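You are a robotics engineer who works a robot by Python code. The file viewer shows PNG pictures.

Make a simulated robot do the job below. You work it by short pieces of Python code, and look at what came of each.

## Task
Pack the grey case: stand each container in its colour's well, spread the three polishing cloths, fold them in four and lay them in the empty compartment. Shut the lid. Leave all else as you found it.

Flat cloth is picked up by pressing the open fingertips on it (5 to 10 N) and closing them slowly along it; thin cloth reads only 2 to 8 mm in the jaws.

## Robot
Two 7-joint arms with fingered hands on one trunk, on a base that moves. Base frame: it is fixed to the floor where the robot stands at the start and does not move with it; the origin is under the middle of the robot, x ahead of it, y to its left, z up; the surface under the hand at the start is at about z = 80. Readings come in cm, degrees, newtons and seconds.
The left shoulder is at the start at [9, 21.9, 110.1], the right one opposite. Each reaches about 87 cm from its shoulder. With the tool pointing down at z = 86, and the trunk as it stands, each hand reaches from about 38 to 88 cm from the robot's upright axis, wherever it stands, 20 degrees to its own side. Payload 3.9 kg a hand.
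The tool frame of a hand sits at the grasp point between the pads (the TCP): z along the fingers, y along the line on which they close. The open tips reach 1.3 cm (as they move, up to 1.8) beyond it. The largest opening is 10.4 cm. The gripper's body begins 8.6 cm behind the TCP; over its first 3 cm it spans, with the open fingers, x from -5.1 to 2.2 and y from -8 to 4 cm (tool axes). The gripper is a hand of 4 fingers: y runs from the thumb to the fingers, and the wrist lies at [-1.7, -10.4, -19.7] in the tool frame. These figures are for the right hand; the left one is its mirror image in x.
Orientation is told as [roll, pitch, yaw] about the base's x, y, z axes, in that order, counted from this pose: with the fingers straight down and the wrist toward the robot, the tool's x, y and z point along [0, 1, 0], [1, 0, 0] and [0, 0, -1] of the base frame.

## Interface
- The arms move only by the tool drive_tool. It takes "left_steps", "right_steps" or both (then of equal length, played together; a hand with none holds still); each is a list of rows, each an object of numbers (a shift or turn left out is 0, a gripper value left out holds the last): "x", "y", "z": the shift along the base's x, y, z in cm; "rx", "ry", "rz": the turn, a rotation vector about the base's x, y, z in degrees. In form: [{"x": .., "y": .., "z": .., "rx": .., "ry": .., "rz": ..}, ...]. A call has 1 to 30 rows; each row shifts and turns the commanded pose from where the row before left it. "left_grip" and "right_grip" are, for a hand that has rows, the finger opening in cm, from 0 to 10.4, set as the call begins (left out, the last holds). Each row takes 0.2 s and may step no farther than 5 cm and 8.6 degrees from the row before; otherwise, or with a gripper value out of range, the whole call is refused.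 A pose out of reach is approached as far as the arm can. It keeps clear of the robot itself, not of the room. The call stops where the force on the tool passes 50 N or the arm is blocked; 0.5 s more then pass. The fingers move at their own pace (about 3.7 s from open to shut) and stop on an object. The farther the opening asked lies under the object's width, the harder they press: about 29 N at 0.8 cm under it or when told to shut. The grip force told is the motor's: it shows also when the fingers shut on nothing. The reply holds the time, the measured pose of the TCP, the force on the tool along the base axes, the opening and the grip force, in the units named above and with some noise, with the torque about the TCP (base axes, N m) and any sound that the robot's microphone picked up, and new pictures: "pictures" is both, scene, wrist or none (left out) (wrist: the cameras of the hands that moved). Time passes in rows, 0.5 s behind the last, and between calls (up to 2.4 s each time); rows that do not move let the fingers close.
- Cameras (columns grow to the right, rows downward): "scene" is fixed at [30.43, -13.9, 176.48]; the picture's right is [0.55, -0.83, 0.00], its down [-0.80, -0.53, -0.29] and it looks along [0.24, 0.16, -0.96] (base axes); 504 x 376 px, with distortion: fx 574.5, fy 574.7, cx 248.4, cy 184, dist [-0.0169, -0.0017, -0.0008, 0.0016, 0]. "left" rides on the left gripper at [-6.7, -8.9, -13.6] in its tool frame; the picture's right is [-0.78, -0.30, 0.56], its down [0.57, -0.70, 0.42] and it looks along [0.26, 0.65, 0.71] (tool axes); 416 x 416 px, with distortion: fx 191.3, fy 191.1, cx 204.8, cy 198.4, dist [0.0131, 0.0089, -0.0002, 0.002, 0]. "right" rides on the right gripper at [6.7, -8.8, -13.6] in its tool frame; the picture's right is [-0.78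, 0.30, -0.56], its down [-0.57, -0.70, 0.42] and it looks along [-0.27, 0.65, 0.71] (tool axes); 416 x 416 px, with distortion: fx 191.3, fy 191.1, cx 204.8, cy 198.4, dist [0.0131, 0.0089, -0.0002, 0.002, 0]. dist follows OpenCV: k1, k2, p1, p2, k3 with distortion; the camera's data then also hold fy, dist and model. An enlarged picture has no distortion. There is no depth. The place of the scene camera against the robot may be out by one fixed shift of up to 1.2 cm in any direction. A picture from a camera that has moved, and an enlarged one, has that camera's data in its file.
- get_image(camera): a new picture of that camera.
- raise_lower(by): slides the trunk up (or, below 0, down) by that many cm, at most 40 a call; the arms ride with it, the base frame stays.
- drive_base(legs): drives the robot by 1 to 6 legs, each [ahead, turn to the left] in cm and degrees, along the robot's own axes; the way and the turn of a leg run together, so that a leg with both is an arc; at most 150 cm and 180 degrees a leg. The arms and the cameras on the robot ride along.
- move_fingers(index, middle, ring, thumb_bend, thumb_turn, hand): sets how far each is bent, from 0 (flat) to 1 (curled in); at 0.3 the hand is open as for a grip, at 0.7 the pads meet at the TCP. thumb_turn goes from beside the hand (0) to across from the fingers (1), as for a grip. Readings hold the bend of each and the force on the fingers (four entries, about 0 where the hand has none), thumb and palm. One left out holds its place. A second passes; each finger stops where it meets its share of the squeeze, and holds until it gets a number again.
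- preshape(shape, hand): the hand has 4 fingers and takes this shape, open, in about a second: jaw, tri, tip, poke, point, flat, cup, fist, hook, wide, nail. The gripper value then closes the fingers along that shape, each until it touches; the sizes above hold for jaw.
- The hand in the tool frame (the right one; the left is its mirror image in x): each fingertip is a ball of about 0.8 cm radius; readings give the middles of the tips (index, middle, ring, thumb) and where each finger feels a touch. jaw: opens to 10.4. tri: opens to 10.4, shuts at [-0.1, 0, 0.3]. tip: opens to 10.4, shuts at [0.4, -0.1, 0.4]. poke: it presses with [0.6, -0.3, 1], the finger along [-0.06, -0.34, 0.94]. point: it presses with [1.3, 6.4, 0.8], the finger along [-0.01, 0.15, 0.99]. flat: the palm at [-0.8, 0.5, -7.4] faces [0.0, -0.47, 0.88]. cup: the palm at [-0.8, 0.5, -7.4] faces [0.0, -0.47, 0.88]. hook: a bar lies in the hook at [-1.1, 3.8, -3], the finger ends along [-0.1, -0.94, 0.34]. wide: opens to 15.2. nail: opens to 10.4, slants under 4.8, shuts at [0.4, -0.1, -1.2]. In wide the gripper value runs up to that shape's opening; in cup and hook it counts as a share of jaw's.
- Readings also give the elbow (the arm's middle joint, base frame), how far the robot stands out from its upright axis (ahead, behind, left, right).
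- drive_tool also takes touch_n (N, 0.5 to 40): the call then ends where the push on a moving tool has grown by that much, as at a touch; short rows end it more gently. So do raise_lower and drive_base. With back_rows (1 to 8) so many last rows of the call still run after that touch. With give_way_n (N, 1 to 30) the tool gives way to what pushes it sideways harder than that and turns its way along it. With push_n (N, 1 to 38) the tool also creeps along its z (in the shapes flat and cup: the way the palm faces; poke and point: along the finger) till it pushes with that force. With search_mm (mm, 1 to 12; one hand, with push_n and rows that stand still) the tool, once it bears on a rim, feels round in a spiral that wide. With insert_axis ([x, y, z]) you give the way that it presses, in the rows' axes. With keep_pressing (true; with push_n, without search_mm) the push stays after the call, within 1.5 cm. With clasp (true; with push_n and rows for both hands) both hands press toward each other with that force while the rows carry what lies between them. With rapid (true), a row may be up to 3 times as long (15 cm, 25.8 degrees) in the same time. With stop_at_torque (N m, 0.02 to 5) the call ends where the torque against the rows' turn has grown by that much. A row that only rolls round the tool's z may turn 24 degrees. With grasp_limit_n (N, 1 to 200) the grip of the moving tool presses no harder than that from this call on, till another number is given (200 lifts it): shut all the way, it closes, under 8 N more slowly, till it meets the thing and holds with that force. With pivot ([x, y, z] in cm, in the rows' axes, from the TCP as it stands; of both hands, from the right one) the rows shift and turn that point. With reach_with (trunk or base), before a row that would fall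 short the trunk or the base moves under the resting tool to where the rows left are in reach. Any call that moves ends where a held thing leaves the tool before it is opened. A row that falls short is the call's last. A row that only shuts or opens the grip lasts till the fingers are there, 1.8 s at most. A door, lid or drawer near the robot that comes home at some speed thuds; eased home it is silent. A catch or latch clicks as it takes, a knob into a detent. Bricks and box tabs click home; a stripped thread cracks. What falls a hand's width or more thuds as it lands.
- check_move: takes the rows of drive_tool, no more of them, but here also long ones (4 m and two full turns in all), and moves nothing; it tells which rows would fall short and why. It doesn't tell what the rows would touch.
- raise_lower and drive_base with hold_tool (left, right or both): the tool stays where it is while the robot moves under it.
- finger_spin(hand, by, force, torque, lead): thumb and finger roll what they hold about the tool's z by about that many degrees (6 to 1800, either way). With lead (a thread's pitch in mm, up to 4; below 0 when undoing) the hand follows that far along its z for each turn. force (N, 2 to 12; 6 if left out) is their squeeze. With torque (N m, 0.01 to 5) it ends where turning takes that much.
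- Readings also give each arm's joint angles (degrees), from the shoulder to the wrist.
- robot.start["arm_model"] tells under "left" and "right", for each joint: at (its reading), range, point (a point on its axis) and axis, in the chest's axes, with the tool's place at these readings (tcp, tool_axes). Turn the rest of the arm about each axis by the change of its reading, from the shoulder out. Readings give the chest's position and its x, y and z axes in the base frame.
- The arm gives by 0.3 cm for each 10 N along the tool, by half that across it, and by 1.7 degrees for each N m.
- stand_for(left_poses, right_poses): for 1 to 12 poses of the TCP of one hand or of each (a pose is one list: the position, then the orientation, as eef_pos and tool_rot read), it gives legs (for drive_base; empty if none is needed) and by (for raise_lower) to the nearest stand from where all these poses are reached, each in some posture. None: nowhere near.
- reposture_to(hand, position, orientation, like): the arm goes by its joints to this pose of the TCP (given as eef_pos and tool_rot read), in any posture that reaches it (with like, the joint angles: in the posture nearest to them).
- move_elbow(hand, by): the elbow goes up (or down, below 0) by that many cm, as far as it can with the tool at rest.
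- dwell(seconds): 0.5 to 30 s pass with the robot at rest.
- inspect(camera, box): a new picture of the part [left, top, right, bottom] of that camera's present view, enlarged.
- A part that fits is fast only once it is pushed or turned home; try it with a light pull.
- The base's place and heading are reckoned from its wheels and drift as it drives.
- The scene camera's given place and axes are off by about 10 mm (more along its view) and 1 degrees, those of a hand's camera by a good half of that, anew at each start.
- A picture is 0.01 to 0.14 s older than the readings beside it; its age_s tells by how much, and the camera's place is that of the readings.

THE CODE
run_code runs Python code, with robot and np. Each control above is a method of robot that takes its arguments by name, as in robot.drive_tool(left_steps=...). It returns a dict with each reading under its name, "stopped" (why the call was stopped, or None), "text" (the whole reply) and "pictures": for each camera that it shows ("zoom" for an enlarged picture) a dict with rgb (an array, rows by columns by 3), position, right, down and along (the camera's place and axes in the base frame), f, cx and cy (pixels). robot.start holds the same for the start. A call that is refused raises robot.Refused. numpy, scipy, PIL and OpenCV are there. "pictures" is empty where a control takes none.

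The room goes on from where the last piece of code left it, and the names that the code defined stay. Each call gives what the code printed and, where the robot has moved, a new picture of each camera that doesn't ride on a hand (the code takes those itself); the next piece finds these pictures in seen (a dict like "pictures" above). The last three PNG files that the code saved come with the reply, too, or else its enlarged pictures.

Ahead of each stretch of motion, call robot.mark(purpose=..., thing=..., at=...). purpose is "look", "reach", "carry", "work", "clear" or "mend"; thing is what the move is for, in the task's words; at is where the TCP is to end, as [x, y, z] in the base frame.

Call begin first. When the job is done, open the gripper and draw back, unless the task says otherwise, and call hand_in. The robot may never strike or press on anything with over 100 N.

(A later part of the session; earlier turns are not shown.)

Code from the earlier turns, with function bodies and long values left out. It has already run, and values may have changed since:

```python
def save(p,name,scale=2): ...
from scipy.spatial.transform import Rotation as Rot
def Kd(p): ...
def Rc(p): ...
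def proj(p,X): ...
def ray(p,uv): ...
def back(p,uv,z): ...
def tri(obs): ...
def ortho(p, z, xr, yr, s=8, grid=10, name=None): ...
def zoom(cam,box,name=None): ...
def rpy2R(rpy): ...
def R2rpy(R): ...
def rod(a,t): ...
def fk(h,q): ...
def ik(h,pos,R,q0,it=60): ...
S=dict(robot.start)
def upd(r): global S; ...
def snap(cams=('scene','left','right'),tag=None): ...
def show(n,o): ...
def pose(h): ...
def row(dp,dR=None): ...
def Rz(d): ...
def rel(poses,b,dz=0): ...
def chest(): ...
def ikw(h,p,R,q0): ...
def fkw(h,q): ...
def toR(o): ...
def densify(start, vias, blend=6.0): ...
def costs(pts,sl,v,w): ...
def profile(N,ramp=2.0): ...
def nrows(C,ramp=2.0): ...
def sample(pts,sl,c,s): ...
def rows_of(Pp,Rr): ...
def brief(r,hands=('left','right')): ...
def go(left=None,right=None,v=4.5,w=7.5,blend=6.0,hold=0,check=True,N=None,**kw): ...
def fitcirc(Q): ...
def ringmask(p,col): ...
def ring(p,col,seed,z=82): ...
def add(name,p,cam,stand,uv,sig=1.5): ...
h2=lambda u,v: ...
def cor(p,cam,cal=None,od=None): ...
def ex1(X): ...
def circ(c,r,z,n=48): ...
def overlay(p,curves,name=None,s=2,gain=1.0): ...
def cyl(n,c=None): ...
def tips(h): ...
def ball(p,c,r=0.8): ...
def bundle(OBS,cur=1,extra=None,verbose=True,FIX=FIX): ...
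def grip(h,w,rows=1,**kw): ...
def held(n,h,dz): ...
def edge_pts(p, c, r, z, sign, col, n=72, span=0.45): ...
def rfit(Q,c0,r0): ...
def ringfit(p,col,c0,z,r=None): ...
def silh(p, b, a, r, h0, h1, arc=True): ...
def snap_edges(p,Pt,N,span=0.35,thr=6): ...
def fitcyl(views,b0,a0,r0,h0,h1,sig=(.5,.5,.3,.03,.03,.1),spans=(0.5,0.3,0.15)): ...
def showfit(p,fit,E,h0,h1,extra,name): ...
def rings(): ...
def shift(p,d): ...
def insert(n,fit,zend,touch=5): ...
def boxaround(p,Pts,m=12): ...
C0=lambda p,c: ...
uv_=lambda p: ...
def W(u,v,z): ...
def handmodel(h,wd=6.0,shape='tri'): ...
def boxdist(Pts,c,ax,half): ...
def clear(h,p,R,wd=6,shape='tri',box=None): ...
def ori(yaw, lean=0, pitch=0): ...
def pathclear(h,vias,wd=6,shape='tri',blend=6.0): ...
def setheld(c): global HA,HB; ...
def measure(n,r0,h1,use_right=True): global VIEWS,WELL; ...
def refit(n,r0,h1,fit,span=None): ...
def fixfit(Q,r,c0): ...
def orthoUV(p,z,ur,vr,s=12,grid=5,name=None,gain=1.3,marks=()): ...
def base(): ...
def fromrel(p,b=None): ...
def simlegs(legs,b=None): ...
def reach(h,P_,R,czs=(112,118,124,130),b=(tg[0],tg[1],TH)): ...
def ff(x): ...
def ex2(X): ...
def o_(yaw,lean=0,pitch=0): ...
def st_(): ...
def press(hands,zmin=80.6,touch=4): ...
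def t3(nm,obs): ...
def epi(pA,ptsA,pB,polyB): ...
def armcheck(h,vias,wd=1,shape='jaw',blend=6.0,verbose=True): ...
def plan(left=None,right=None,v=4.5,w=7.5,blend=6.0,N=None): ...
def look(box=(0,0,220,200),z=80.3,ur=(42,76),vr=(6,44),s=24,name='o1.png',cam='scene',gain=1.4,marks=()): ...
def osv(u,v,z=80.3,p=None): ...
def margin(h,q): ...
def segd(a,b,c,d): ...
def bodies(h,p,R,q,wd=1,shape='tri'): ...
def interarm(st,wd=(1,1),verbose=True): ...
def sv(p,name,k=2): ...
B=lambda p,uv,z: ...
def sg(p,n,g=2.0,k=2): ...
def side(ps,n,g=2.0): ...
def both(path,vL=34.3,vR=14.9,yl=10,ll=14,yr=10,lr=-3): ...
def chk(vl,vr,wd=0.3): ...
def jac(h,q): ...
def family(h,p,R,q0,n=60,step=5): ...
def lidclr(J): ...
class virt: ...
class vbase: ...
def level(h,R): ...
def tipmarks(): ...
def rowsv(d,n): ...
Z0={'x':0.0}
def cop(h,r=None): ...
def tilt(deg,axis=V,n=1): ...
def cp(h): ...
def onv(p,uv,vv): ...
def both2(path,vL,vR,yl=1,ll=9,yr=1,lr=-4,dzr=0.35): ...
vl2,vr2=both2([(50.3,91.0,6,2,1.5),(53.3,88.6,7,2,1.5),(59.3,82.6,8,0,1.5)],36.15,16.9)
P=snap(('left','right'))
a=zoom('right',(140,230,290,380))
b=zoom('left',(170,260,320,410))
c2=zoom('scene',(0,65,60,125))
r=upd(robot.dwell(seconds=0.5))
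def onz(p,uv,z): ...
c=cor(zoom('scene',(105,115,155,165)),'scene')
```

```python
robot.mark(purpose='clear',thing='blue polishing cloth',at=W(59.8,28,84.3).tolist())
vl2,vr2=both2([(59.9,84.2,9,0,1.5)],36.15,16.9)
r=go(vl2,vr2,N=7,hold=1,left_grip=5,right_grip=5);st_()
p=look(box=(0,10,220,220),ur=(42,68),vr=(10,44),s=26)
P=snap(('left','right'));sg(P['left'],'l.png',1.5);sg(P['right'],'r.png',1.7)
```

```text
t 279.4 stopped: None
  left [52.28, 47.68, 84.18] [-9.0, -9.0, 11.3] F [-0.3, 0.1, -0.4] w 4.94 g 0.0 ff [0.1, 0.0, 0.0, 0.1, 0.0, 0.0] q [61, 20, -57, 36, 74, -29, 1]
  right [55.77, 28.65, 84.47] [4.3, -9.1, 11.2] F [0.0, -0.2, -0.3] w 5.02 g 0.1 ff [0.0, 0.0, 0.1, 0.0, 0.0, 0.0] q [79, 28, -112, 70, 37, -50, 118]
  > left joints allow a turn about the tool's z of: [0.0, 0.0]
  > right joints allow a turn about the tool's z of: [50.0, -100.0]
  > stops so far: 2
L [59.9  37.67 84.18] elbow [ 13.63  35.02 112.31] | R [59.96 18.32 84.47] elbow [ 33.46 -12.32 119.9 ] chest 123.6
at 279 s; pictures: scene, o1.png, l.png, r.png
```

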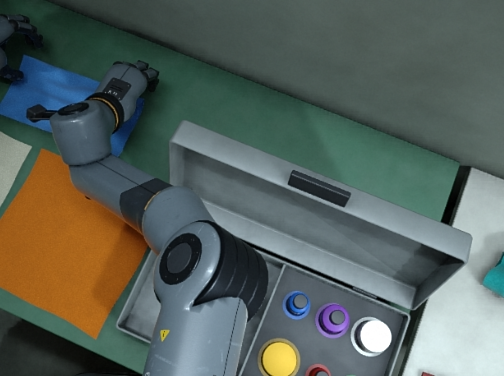

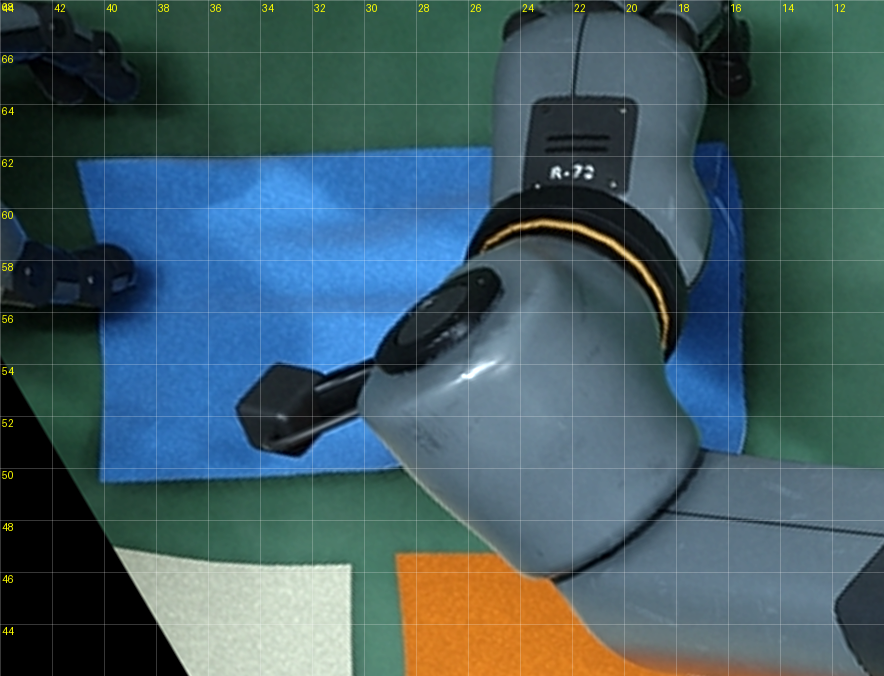

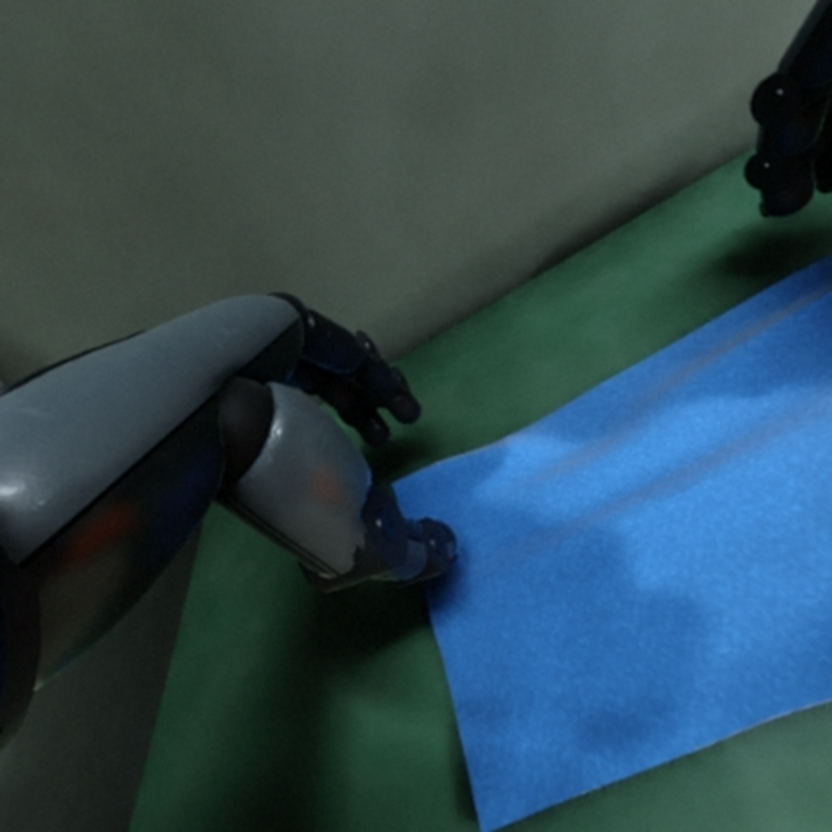

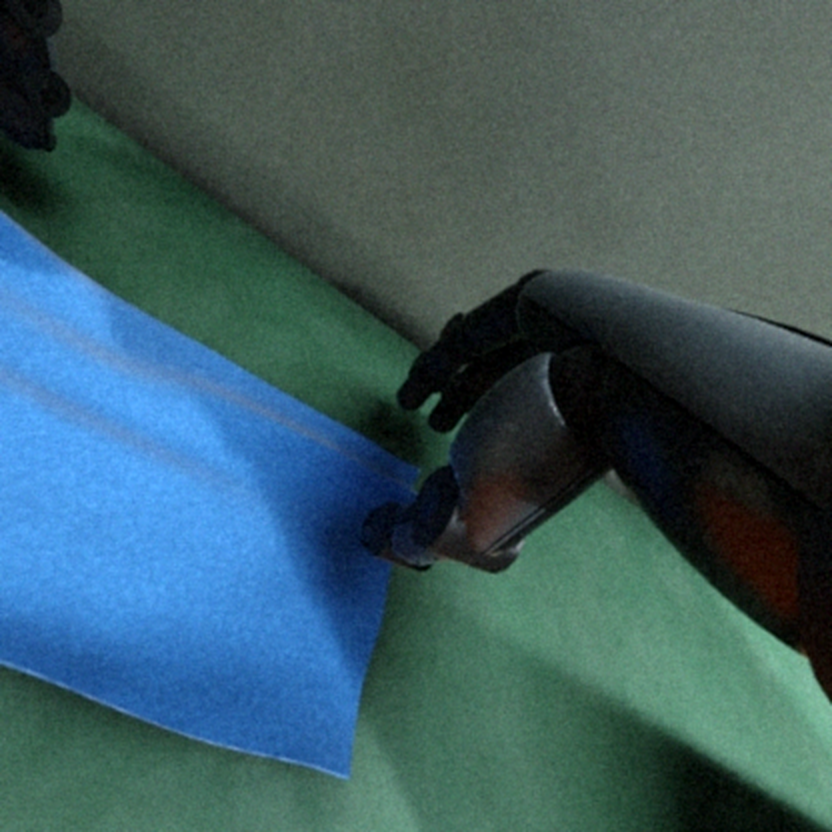

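```python
vl=[(W(52,35,87),o_(0,10,6),5),(W(35.5,27,85.5),o_(-1,11,3),3),(W(33.9,26.8,82.6),o_(-1,11,2.3))]
vr=[(W(52,16,87.3),o_(0,-3,6),5),(W(35.3,8.2,85.8),o_(-1,-2,2),3),(W(33.6,7.9,82.8),o_(-1,-2,0.8))]
chk(vl,vr,wd=5)
ex=[(27,93.5,5,0),(30.3,91,5,2),(33.3,88.6,4,2),(39.3,82.6,3,0)]
a,b=both2(ex,26.9,7.8,-1,11,-1,-2);chk(vl+a,vr+b,wd=1)
```

```text
left {'side_elbow': (4.4, [37.0, 28.0, 86.0]), 'table': (1.3, [34.0, 27.0, 83.0])} ikerr 0.03 q [21, 54, -55, 115, 25, -44, 51] elbow [ -9.  47. 107.]
right {'lid_hand': (4.0, [39.0, 10.0, 86.0]), 'lid_arm': (3.6, [60.0, 18.0, 84.0]), 'case': (1.8, [34.0, 8.0, 83.0]), 'table': (1.5, [34.0, 8.0, 83.0])} ikerr 0.03 q [77, 46, -118, 125, 23, -80, 142] elbow [ 34. -21. 122.]
rows 9 interarm 3.1
every row is in reach
left {'side_elbow': (1.3, [27.0, 27.0, 94.0]), 'table': (1.4, [39.0, 27.0, 83.0])} ikerr 0.03 q [28, 48, -56, 105, 29, -43, 48] elbow [ -4.  45. 106.]
right {'lid_hand': (2.1, [39.0, 8.0, 83.0]), 'lid_arm': (3.6, [60.0, 18.0, 84.0]), 'case': (1.7, [39.0, 8.0, 83.0]), 'table': (1.8, [39.0, 8.0, 83.0])} ikerr 0.57 q [47, 49, -87, 117, 11, -84, 115] elbow [ 29. -28. 111.]
rows 15 interarm 3.0
every row is in reach
at 279 s; pictures: scene
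```

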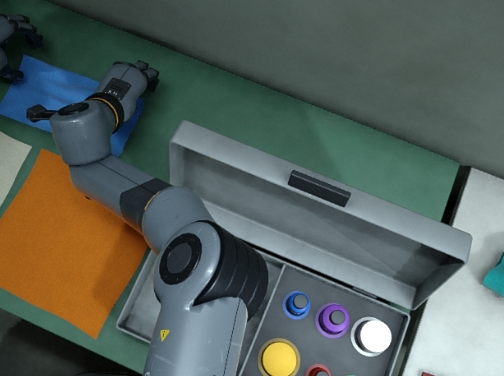

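```python
for dz in (4,6):
  with vbase(0,dz):
    print('== dz',dz)
    vl=[(W(37,27.5,87),o_(-1,11,3),5),(W(33.9,26.8,82.6),o_(-1,11,2.3))]
    vr=[(W(37,9.2,87.3),o_(-1,-2,2),5),(W(33.6,7.9,82.8),o_(-1,-2,0.8))]
    ex=[(28,93.5,5,0),(31.3,91,5,2),(34.3,88.6,4,2),(40.3,82.6,3,0)]
    a,b=both2(ex,26.9,7.8,-1,11,-1,-2)
    armcheck('left',vl+a,3,'tri');armcheck('right',vr+b,3)
    b2=[(W(39,10,87),o_(20,0,0),3),(W(36.5,16.7,85),o_(89,0,1),1),(W(36.5,16.7,82),o_(89,0,1),0),(W(36,14,94),o_(89,0,1),3),(W(34,-1,93),o_(90,0,0),3),(W(34,-11.5,83.5),o_(90,0,0),3)]
    armcheck('right',vr+b+b2,3)
```

```text
== dz 4
left {'side_elbow': (2.1, [28.0, 27.0, 94.0]), 'table': (1.7, [40.0, 27.0, 83.0])} ikerr 0.03 q [28, 45, -59, 98, 27, -39, 48] elbow [ -4.  44. 109.]
right {'lid_hand': (1.8, [40.0, 8.0, 83.0]), 'lid_arm': (5.4, [60.0, 18.0, 88.0]), 'case': (1.8, [40.0, 8.0, 83.0]), 'table': (2.1, [40.0, 8.0, 83.0])} ikerr 0.03 q [74, 45, -119, 113, 21, -72, 139] elbow [ 34. -21. 124.]
right {'lid_hand': (1.6, [40.0, 8.0, 83.0]), 'lid_arm': (5.4, [60.0, 18.0, 88.0]), 'case': (-2.9, [34.0, -11.0, 84.0]), 'table': (0.8, [36.0, 17.0, 82.0])} ikerr 0.03 q [62, 89, -119, 113, -12, 13, 60] elbow [ 24. -40. 130.]
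== dz 6
left {'side_elbow': (2.8, [28.0, 27.0, 94.0]), 'table': (1.7, [40.0, 27.0, 83.0])} ikerr 0.03 q [27, 42, -59, 95, 26, -37, 47] elbow [ -4.  44. 110.]
right {'lid_hand': (1.8, [40.0, 8.0, 83.0]), 'lid_arm': (6.4, [60.0, 18.0, 90.0]), 'case': (1.8, [40.0, 8.0, 83.0]), 'table': (2.1, [40.0, 8.0, 83.0])} ikerr 0.03 q [72, 43, -120, 109, 19, -70, 140] elbow [ 34. -21. 125.]
right {'lid_hand': (1.6, [40.0, 8.0, 83.0]), 'lid_arm': (6.3, [36.0, 17.0, 82.0]), 'case': (-2.9, [34.0, -11.0, 84.0]), 'table': (0.8, [36.0, 17.0, 82.0])} ikerr 0.03 q [53, 86, -111, 110, -16, 13, 63] elbow [ 24. -40. 130.]
at 279 s; pictures: none, as the robot has not moved
```

```python
robot.mark(purpose='reach',thing='orange polishing cloth',at=W(33.7,17.3,82.8).tolist())
r=upd(robot.raise_lower(by=4.5));st_()
vl=[(W(38,28,87),o_(-1,11,3),6),(W(33.7,26.8,82.6),o_(-1,11,2.4))]
vr=[(W(37.7,9.6,87.3),o_(-1,-2,2),6),(W(33.4,7.9,82.8),o_(-1,-2,0.9))]
chk(vl,vr,5)
r=go(vl,vr,v=4.0);st_()
p=look(box=(0,10,220,220),ur=(44,66),vr=(12,44),s=28,name='o1.png')
P=snap();pl=cor(P['left'],'left');pr=cor(P['right'],'right')
orthoUV(pr,80.3,(18,50),(0,34),s=20,grid=2,gain=1.6,name='o2.png',marks=tipmarks());orthoUV(pl,80.3,(18,50),(0,34),s=20,grid=2,gain=1.5,name='o3.png',marks=tipmarks())
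```

```text
L [59.93 37.67 88.6 ] elbow [ 13.68  35.24 116.91] | R [59.95 18.42 88.84] elbow [ 33.48 -12.04 124.59] chest 128.0
left {'side_elbow': (5.0, [40.0, 29.0, 87.0]), 'table': (1.3, [34.0, 27.0, 83.0])} ikerr 0.03 q [20, 51, -59, 108, 20, -38, 53] elbow [ -8.  46. 110.]
right {'lid_hand': (4.2, [39.0, 10.0, 87.0]), 'lid_arm': (5.7, [60.0, 18.0, 89.0]), 'case': (1.8, [33.0, 8.0, 83.0]), 'table': (1.5, [33.0, 8.0, 83.0])} ikerr 0.03 q [73, 41, -121, 118, 20, -77, 145] elbow [ 34. -20. 123.]
rows 9 interarm 2.8
every row is in reach
t 282.9 stopped: None
  left [28.43, 32.3, 82.74] [-10.9, -2.8, 9.0] F [-0.6, 0.1, -0.5] w 4.94 g 0.1 ff [0.0, 0.0, 0.0, 0.0, 0.1, 0.0] q [18, 50, -57, 108, 20, -39, 51]
  right [31.46, 13.64, 82.93] [1.9, -1.2, 9.2] F [0.0, -0.2, 0.2] w 5.02 g 0.1 ff [0.1, 0.0, 0.1, 0.1, 0.0, 0.0] q [73, 41, -121, 118, 20, -78, 145]
  > left joints allow a turn about the tool's z of: [30.0, -50.0]
  > right joints allow a turn about the tool's z of: [60.0, -360.0]
  > stops so far: 2
L [33.7  26.75 82.74] elbow [ -8.91  45.29 109.51] | R [33.38  7.85 82.93] elbow [ 33.71 -19.97 123.19] chest 128.1
at 283 s; pictures: scene, o1.png, o2.png, o3.png
```

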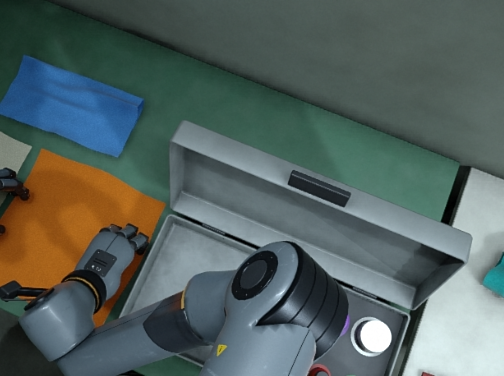

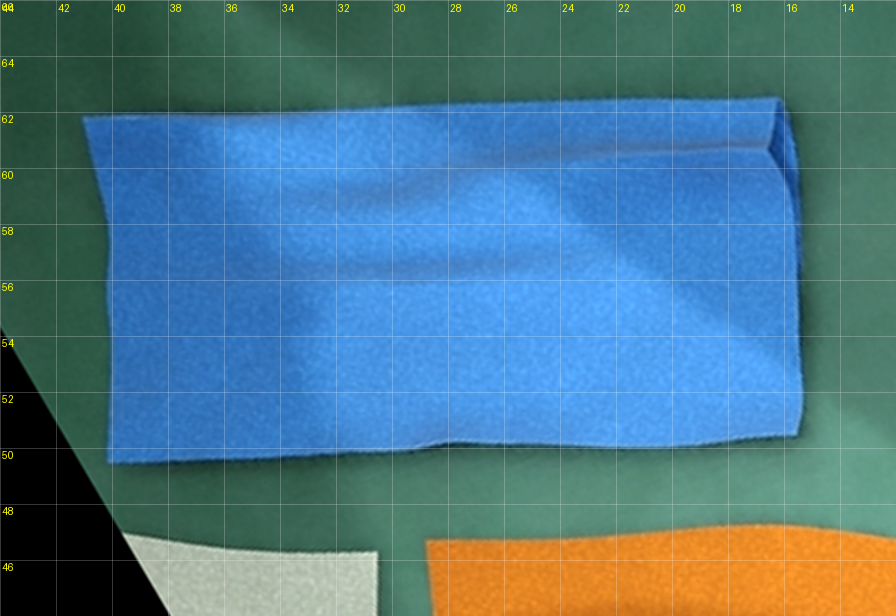

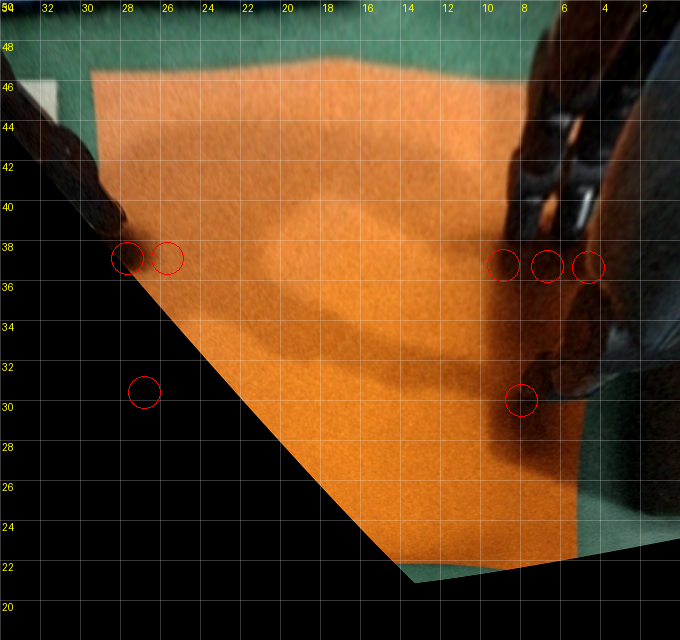

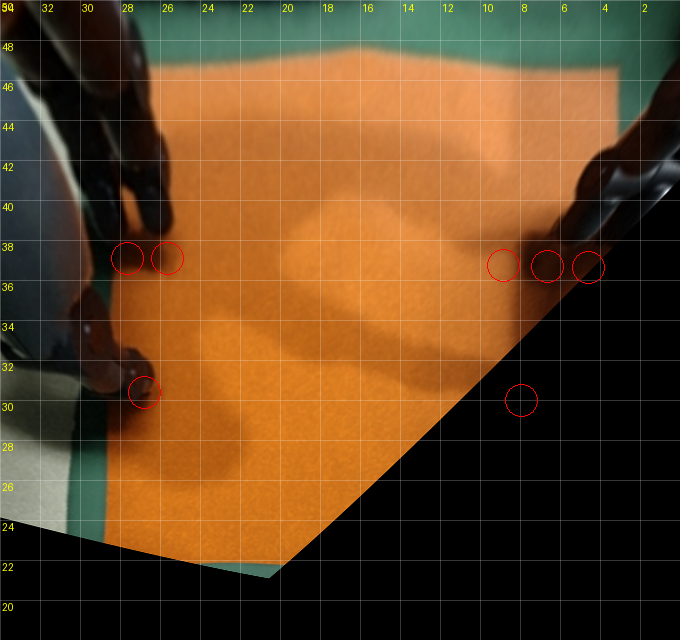

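```python
c=zoom('scene',(105,115,150,160));sg(c,'z1.png',1.7)
c2=zoom('scene',(115,85,160,130));sg(c2,'z2.png',1.7)
a=zoom('right',(0,0,416,200));sg(a,'z3.png',2.0)
```

```text
at 283 s; pictures: z1.png, z2.png, z3.png
```

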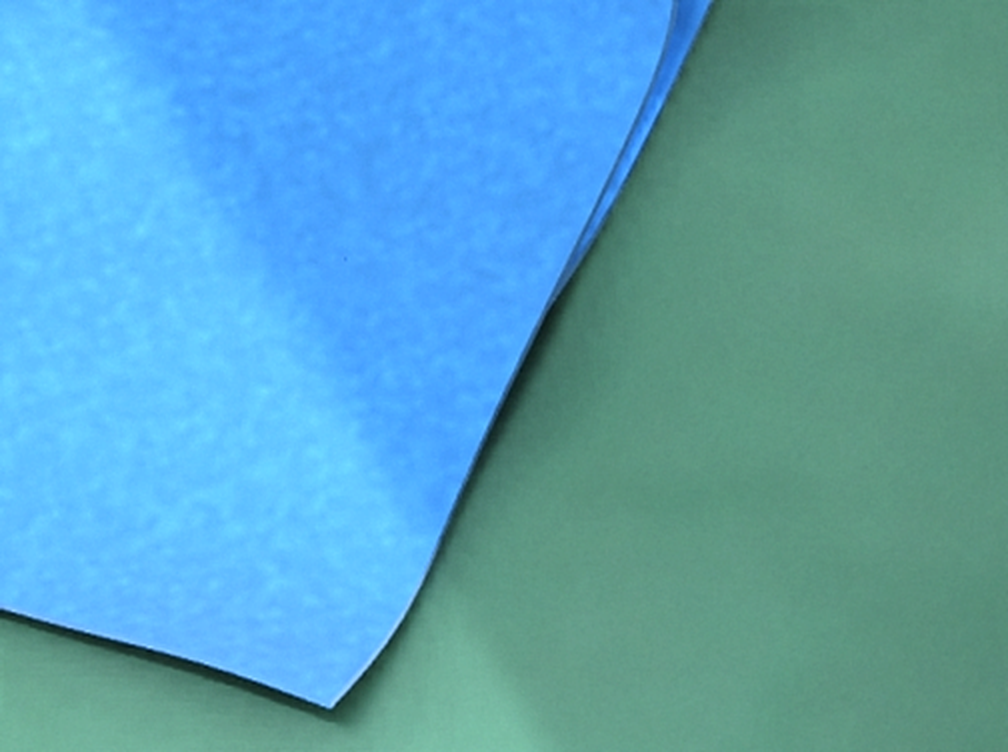

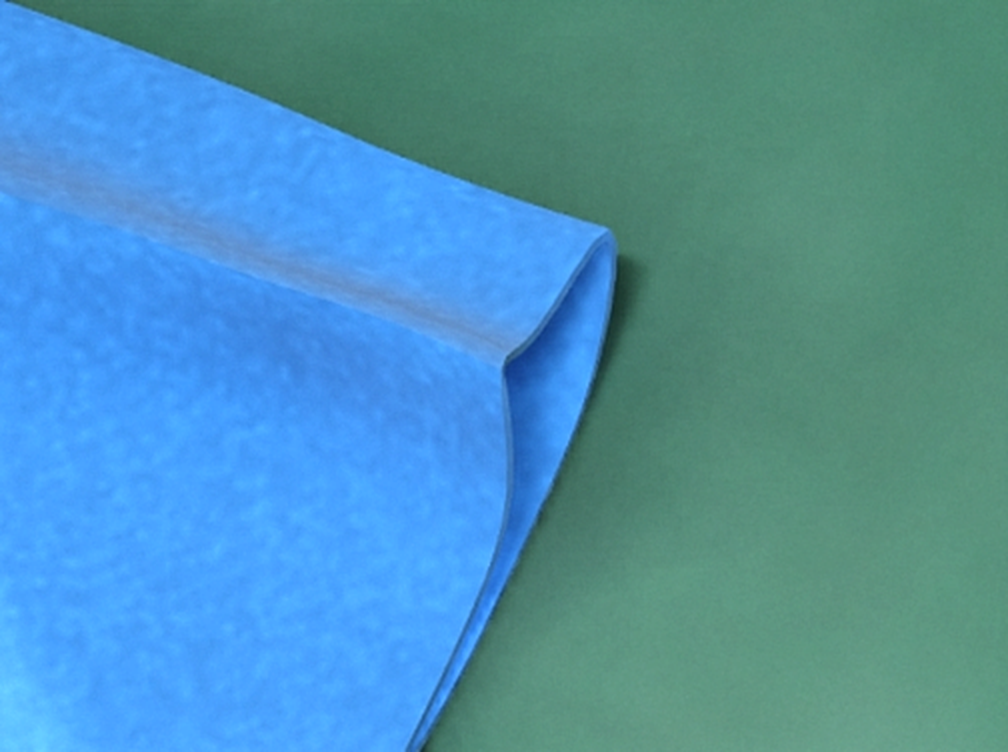

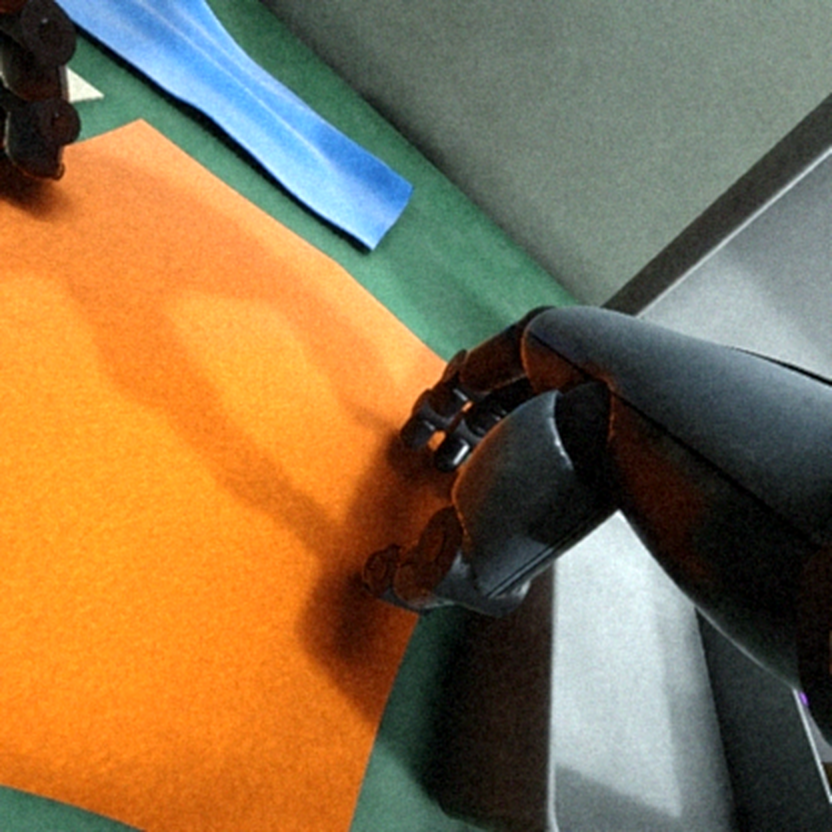

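```python
def copy_(h):
    F=np.array(S[h+'_ft_force']);T=np.array(S[h+'_wrist_torque']);c=np.array([-T[1],T[0],0])/max(F[2],1)*100;y=pose(h)[1][:,1];return F[2],float(c@y)
def settle(targets,N=8.5,rows=4,tries=2):
    # targets: hand -> (position, R); last bit of descent and press in one call, then level if need be
    st={}
    for h,(p_,R_) in targets.items():
        p0,R0_=pose(h);d=np.array(p_)-p0;rv=Rot.from_matrix(R_@R0_.T).as_rotvec(degrees=True)
        st[h+'_steps']=[dict(zip(('x','y','z','rx','ry','rz'),map(float,np.r_[d,rv]/2)))]*2+[Z0]*rows
    r=upd(robot.drive_tool(**st,push_n=N));print('stopped',r['stopped'])
    for k in range(tries+1):
        c={h:copy_(h) for h in targets};print({h:(np.round(c[h],1).tolist(),S[h+'_tool_rot'],uv_(S[h+'_eef_pos']).tolist()) for h in c})
        adj={h:(0 if -2.0<c[h][1]<2.8 else (0.8 if c[h][1]<-2.8 else 0.4 if c[h][1]<0 else -0.8 if c[h][1]>3.4 else -0.4)) for h in c}
        if not any(adj.values()) or k==tries: break
        st={h+'_steps':tilt(adj[h],pose(h)[1][:,0])+[Z0]*2 for h in targets}
        r=upd(robot.drive_tool(**st,push_n=N))
    return r
robot.mark(purpose='work',thing='orange polishing cloth',at=W(33.5,17.3,81.6).tolist())
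r=settle({'left':(W(33.8,26.7,81.9),o_(-1,11,2.4)),'right':(W(33.3,7.95,82.1),o_(-1,-2,0.9))})
```

```text
stopped None
{'left': ([9.3, -2.2], [-11.0, -2.3, 9.0], [33.87, 26.6, 81.63]), 'right': ([8.9, -2.1], [2.0, -0.6, 9.2], [33.29, 8.08, 81.65])}
{'left': ([9.5, -0.7], [-11.1, -1.9, 8.9], [33.85, 26.61, 81.64]), 'right': ([8.7, -1.6], [2.1, -0.6, 9.3], [33.28, 8.03, 81.7])}
at 286 s; pictures: scene
```

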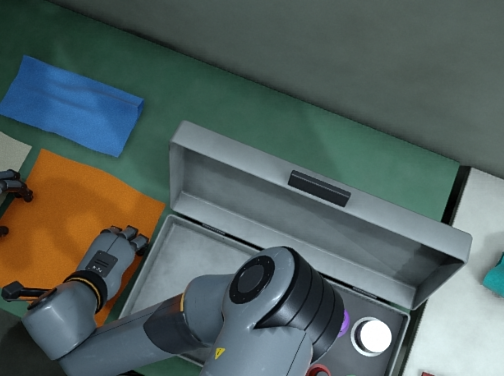

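```python
r=upd(robot.drive_tool(left_steps=[Z0]*10,right_steps=[Z0]*10,left_grip=0,right_grip=0,push_n=8));brief(r);st_()
P=snap(('left','right'));pl=cor(P['left'],'left');pr=cor(P['right'],'right')
orthoUV(pr,80.3,(18,50),(0,34),s=20,grid=2,gain=1.4,name='o2.png');orthoUV(pl,80.3,(18,50),(0,34),s=20,grid=2,gain=1.4,name='o3.png')
```

```text
t 289.9 stopped: None
  left [28.6, 32.08, 81.8] [-11.4, -2.0, 8.9] F [-1.1, -0.1, 8.0] w 0.0 g 29.0 ff [0.1, 0.0, 0.0, 0.0, 0.1, 0.0] q [19, 49, -58, 106, 22, -38, 50]
  right [31.25, 13.89, 81.66] [2.2, -0.7, 9.3] F [-1.3, -0.2, 7.9] w 0.0 g 29.0 ff [0.0, 0.0, 0.1, 0.0, 0.1, 0.1] q [71, 40, -121, 116, 19, -77, 144]
  > left joints allow a turn about the tool's z of: [30.0, -50.0]
  > right joints allow a turn about the tool's z of: [70.0, -360.0]
  > stops so far: 2
L [33.83 26.51 81.8 ] elbow [ -8.36  44.99 109.1 ] | R [33.22  8.14 81.66] elbow [ 33.43 -19.74 122.2 ] chest 128.1
at 290 s; pictures: scene, o2.png, o3.png
```

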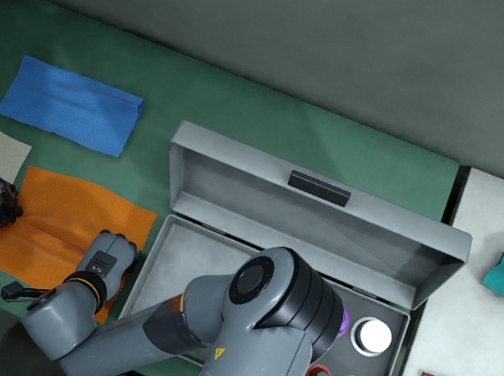

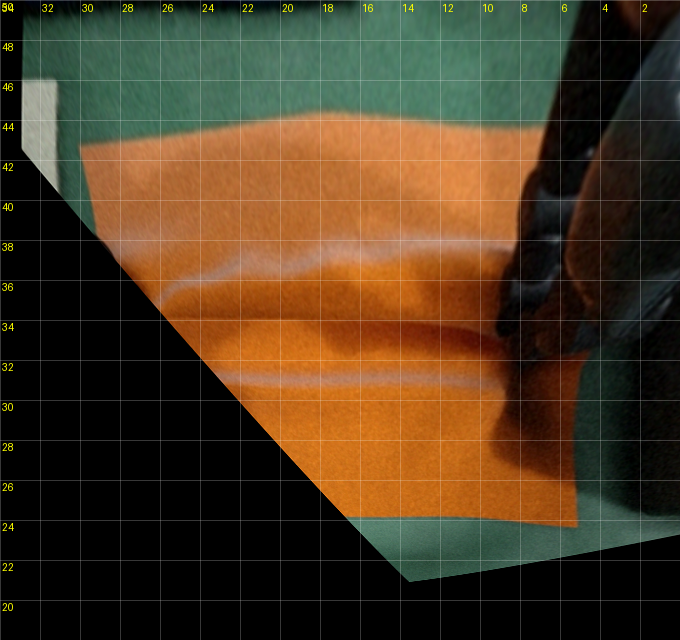

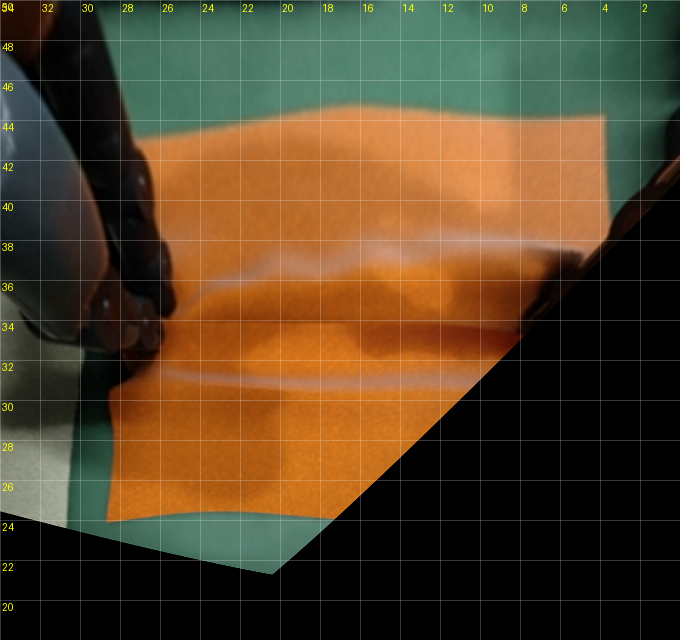

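```python
robot.mark(purpose='work',thing='orange polishing cloth',at=W(28,17.4,94).tolist())
vl=[(W(32.8,26.6,86.5),o_(-1,11,3),4),(W(28.2,26.8,94.2),o_(-1,11,5))];vr=[(W(32.4,8.15,86.5),o_(-1,-2,2),4),(W(27.9,8.15,94.2),o_(-1,-2,4))]
chk(vl,vr)
r=go(vl,vr,v=2.0);st_()
P=snap();sg(P['left'],'l.png',1.2);sg(P['right'],'r.png',1.3);sg(zoom('scene',(0,190,200,340)),'z1.png',1.2)
```

```text
left {'side_elbow': (2.4, [28.0, 27.0, 94.0]), 'table': (0.4, [34.0, 27.0, 82.0])} ikerr 0.03 q [13, 66, -49, 132, 23, -46, 56] elbow [-14.  49. 115.]
right {'lid_hand': (7.1, [33.0, 8.0, 82.0]), 'case': (2.0, [33.0, 8.0, 82.0]), 'table': (0.3, [33.0, 8.0, 82.0])} ikerr 0.02 q [80, 45, -115, 138, 27, -94, 146] elbow [ 34. -20. 127.]
rows 5 interarm 2.7
every row is in reach
t 292.2 stopped: None
  left [22.92, 31.44, 93.66] [-10.7, -4.5, 9.7] F [0.2, -2.3, -0.6] w 0.0 g 29.6 ff [0.0, 0.0, 0.1, 0.0, 0.0, 0.1] q [12, 66, -48, 134, 23, -47, 56]
  right [26.16, 12.9, 93.74] [1.7, -3.8, 9.3] F [-0.2, 1.8, -0.6] w 0.0 g 29.3 ff [0.0, 0.0, 0.1, 0.0, 0.0, 0.0] q [80, 45, -114, 139, 27, -95, 145]
  > left joints allow a turn about the tool's z of: [30.0, -50.0]
  > right joints allow a turn about the tool's z of: [40.0, -360.0]
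  > stops so far: 2
L [28.13 26.88 93.66] elbow [-14.26  49.   115.22] | R [28.03  8.06 93.74] elbow [ 34.22 -20.4  127.1 ] chest 128.0
at 293 s; pictures: scene, l.png, r.png, z1.png
```

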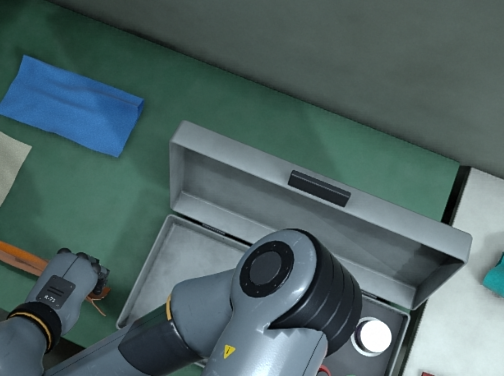

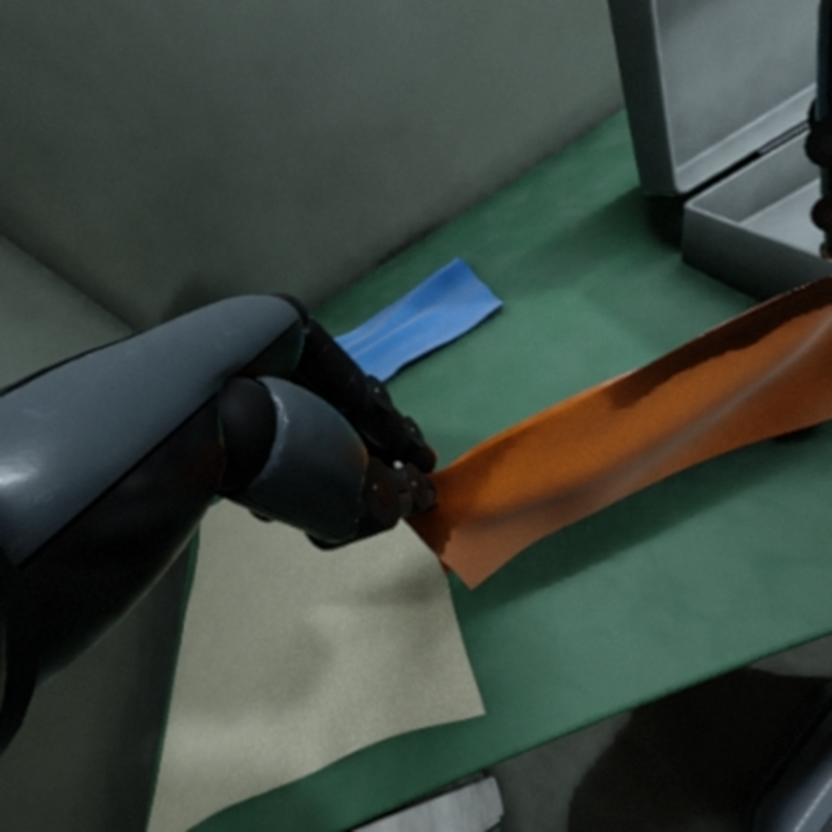

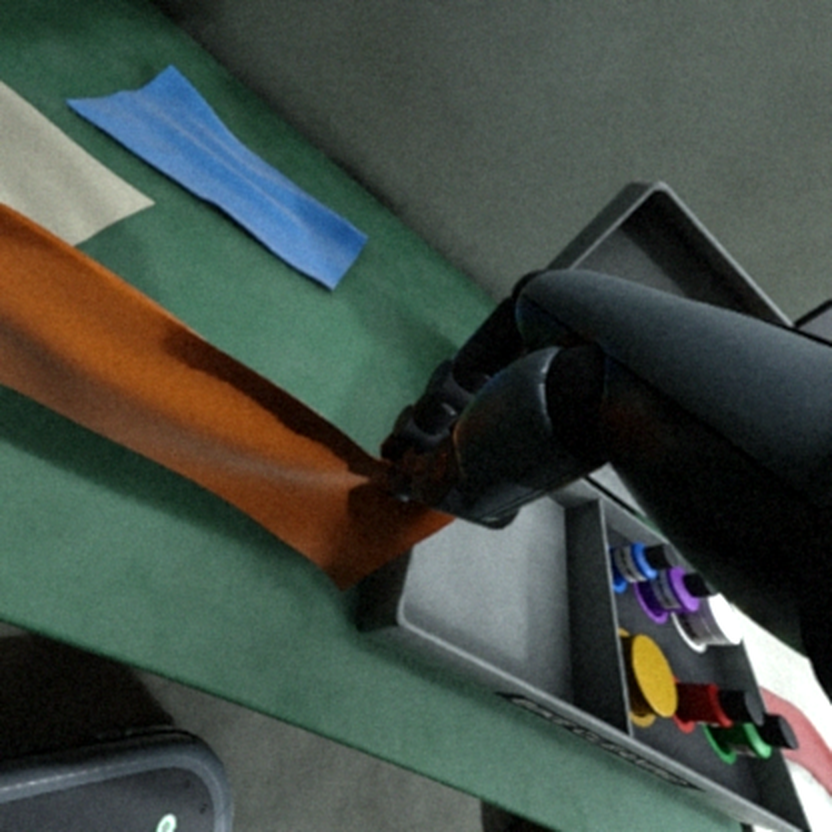

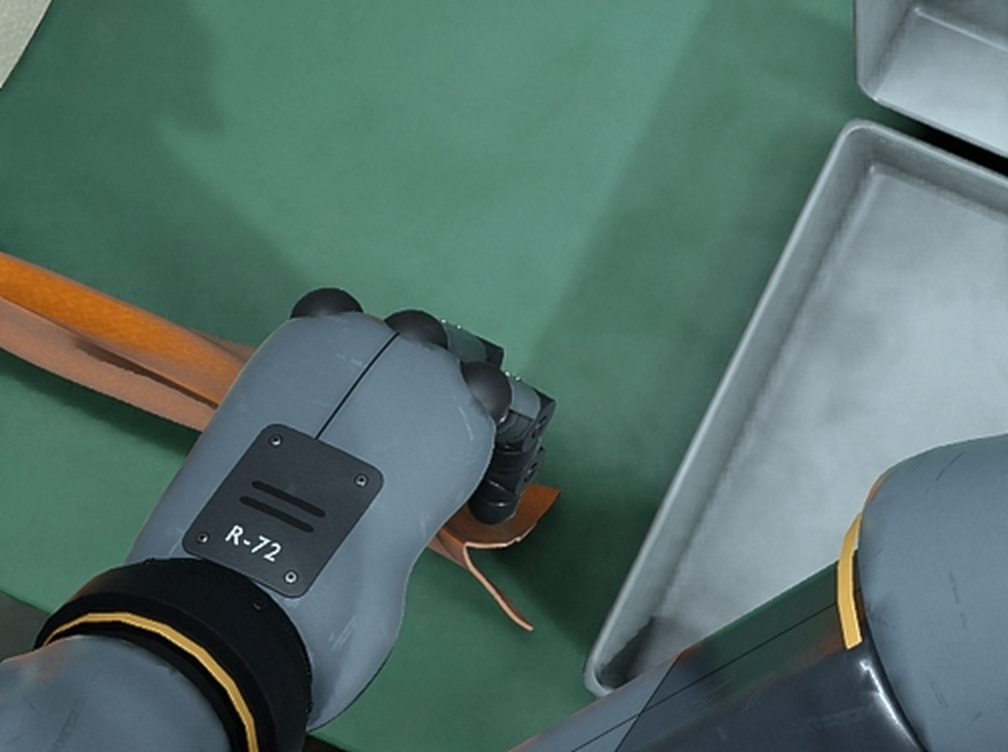

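```python
c=zoom('scene',(70,275,125,330));sg(c,'z1.png',1.5);cc=cor(c,'scene')
c2=zoom('scene',(0,225,70,295));sg(c2,'z2.png',1.4);cc2=cor(c2,'scene')
```

```text
at 293 s; pictures: z1.png, z2.png
```

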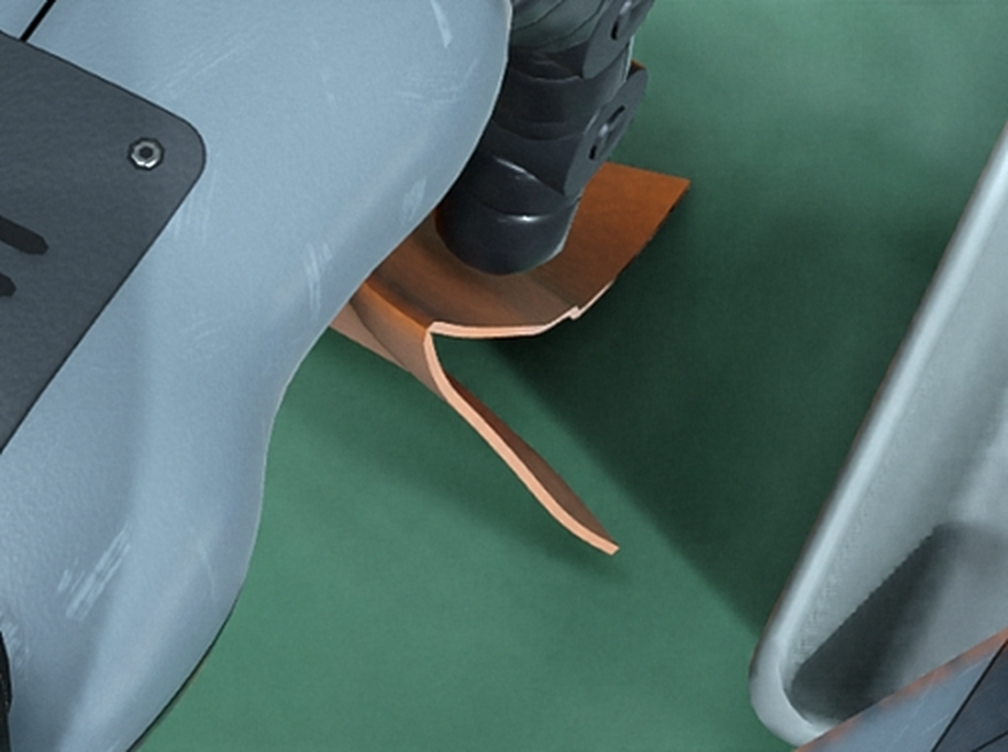

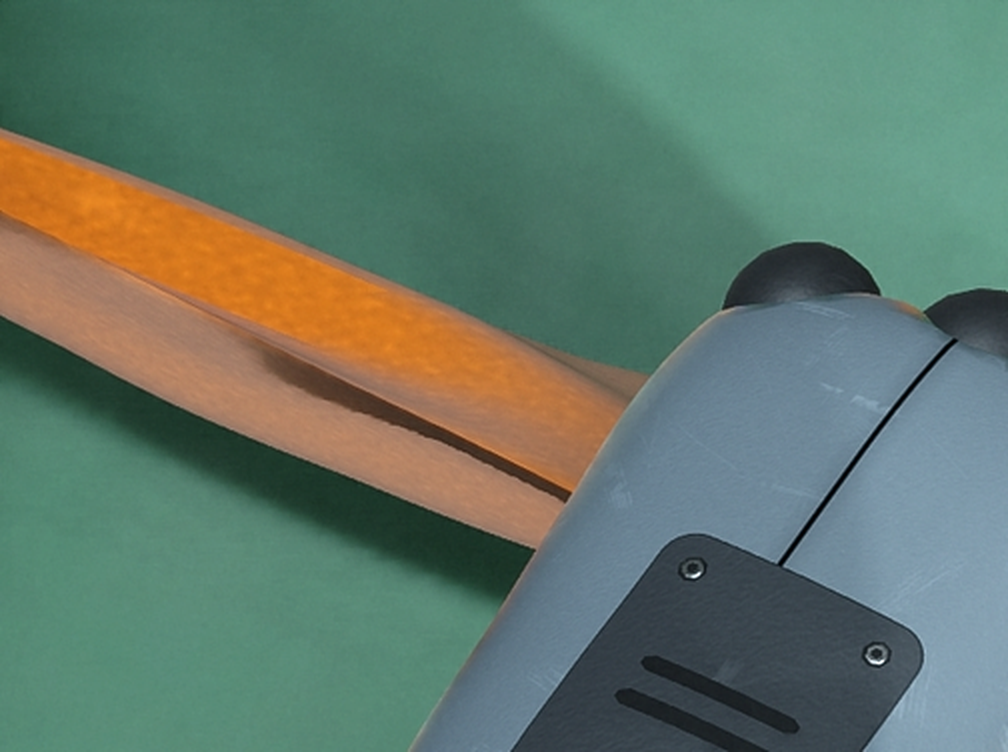

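```python
pr=cor(P['right'],'right');pl=cor(P['left'],'left')
t3('near R corner',[(cc,h2(617,549)),(pr,h2(343,591))])
for nm,uv in (('spine end',(432,328)),('far mid',(575,315)),('far corner',(690,180)),('far edge',(610,163))):
    print(nm,[onz(cc,h2(*uv),z) for z in (80.4,82,84,86,88,90,92)])
print([onz(pr,h2(456,519),z) for z in (86,88,90,92)])
print(uv_(tips('right')[2]))
```

```text
near R corner [25.22  4.4  82.21] [0.01 0.01]
spine end [[26.6, 8.1, 80.4], [26.6, 7.7, 82.0], [26.7, 7.1, 84.0], [26.7, 6.5, 86.0], [26.7, 6.0, 88.0], [26.8, 5.4, 90.0], [26.8, 4.9, 92.0]]
far mid [[27.4, 6.6, 80.4], [27.4, 6.2, 82.0], [27.5, 5.6, 84.0], [27.5, 5.1, 86.0], [27.5, 4.6, 88.0], [27.5, 4.1, 90.0], [27.5, 3.5, 92.0]]
far corner [[29.4, 6.0, 80.4], [29.4, 5.6, 82.0], [29.4, 5.1, 84.0], [29.4, 4.6, 86.0], [29.3, 4.1, 88.0], [29.3, 3.6, 90.0], [29.3, 3.1, 92.0]]
far edge [[29.2, 7.0, 80.4], [29.2, 6.6, 82.0], [29.2, 6.1, 84.0], [29.2, 5.5, 86.0], [29.1, 5.0, 88.0], [29.1, 4.5, 90.0], [29.1, 3.9, 92.0]]
[[31.4, -0.2, 86.0], [30.1, 1.2, 88.0], [28.8, 2.6, 90.0], [27.5, 4.0, 92.0]]
[28.13  5.19 93.59]
at 293 s; pictures: none, as the robot has not moved
```

```python
robot.mark(purpose='work',thing='orange polishing cloth',at=W(41.7,18,82.7).tolist())
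vl,vr=both2([(29.2,92.1,2,1,0),(35,89.8,0,1.5,0.3),(37.4,87.7,1,1.5,0.5),(41.7,82.8,3,0,0.7)],26.85,8.1,-1,11,-1,-2,dzr=0.05)
chk(vl,vr)
r=go(vl,vr,v=2.0);st_()
P=snap();sg(P['left'],'l.png',1.2);sg(P['right'],'r.png',1.3);p=look(box=(0,140,210,330),ur=(26,50),vr=(0,32),s=28,gain=1.2)
```

```text
left {'side_elbow': (2.5, [28.0, 27.0, 93.0]), 'table': (1.8, [41.0, 28.0, 83.0])} ikerr 0.03 q [30, 42, -58, 94, 30, -39, 45] elbow [ -2.  44. 109.]
right {'lid_hand': (2.3, [41.0, 9.0, 83.0]), 'case': (2.8, [41.0, 9.0, 83.0]), 'table': (1.9, [41.0, 9.0, 83.0])} ikerr 0.03 q [74, 43, -117, 108, 22, -69, 137] elbow [ 34. -21. 124.]
rows 6 interarm 2.8
every row is in reach
t 296.1 stopped: None
  left [36.16, 34.47, 82.81] [-11.1, -3.0, 8.7] F [0.0, -2.8, -0.3] w 0.0 g 28.6 ff [0.0, 0.0, 0.1, 0.0, 0.0, 0.0] q [30, 42, -58, 93, 31, -38, 43]
  right [39.48, 16.08, 82.85] [2.2, -2.9, 9.1] F [0.1, 1.8, 0.5] w 0.0 g 28.9 ff [0.0, 0.1, 0.0, 0.0, 0.0, 0.1] q [73, 43, -117, 107, 21, -69, 137]
  > left joints allow a turn about the tool's z of: [20.0, -50.0]
  > right joints allow a turn about the tool's z of: [90.0, -360.0]
  > stops so far: 2
L [41.69 27.52 82.81] elbow [ -2.16  43.38 109.19] | R [41.7   8.83 82.85] elbow [ 33.68 -20.58 123.5 ] chest 128.1
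at 296 s; pictures: scene, l.png, r.png, o1.png
```

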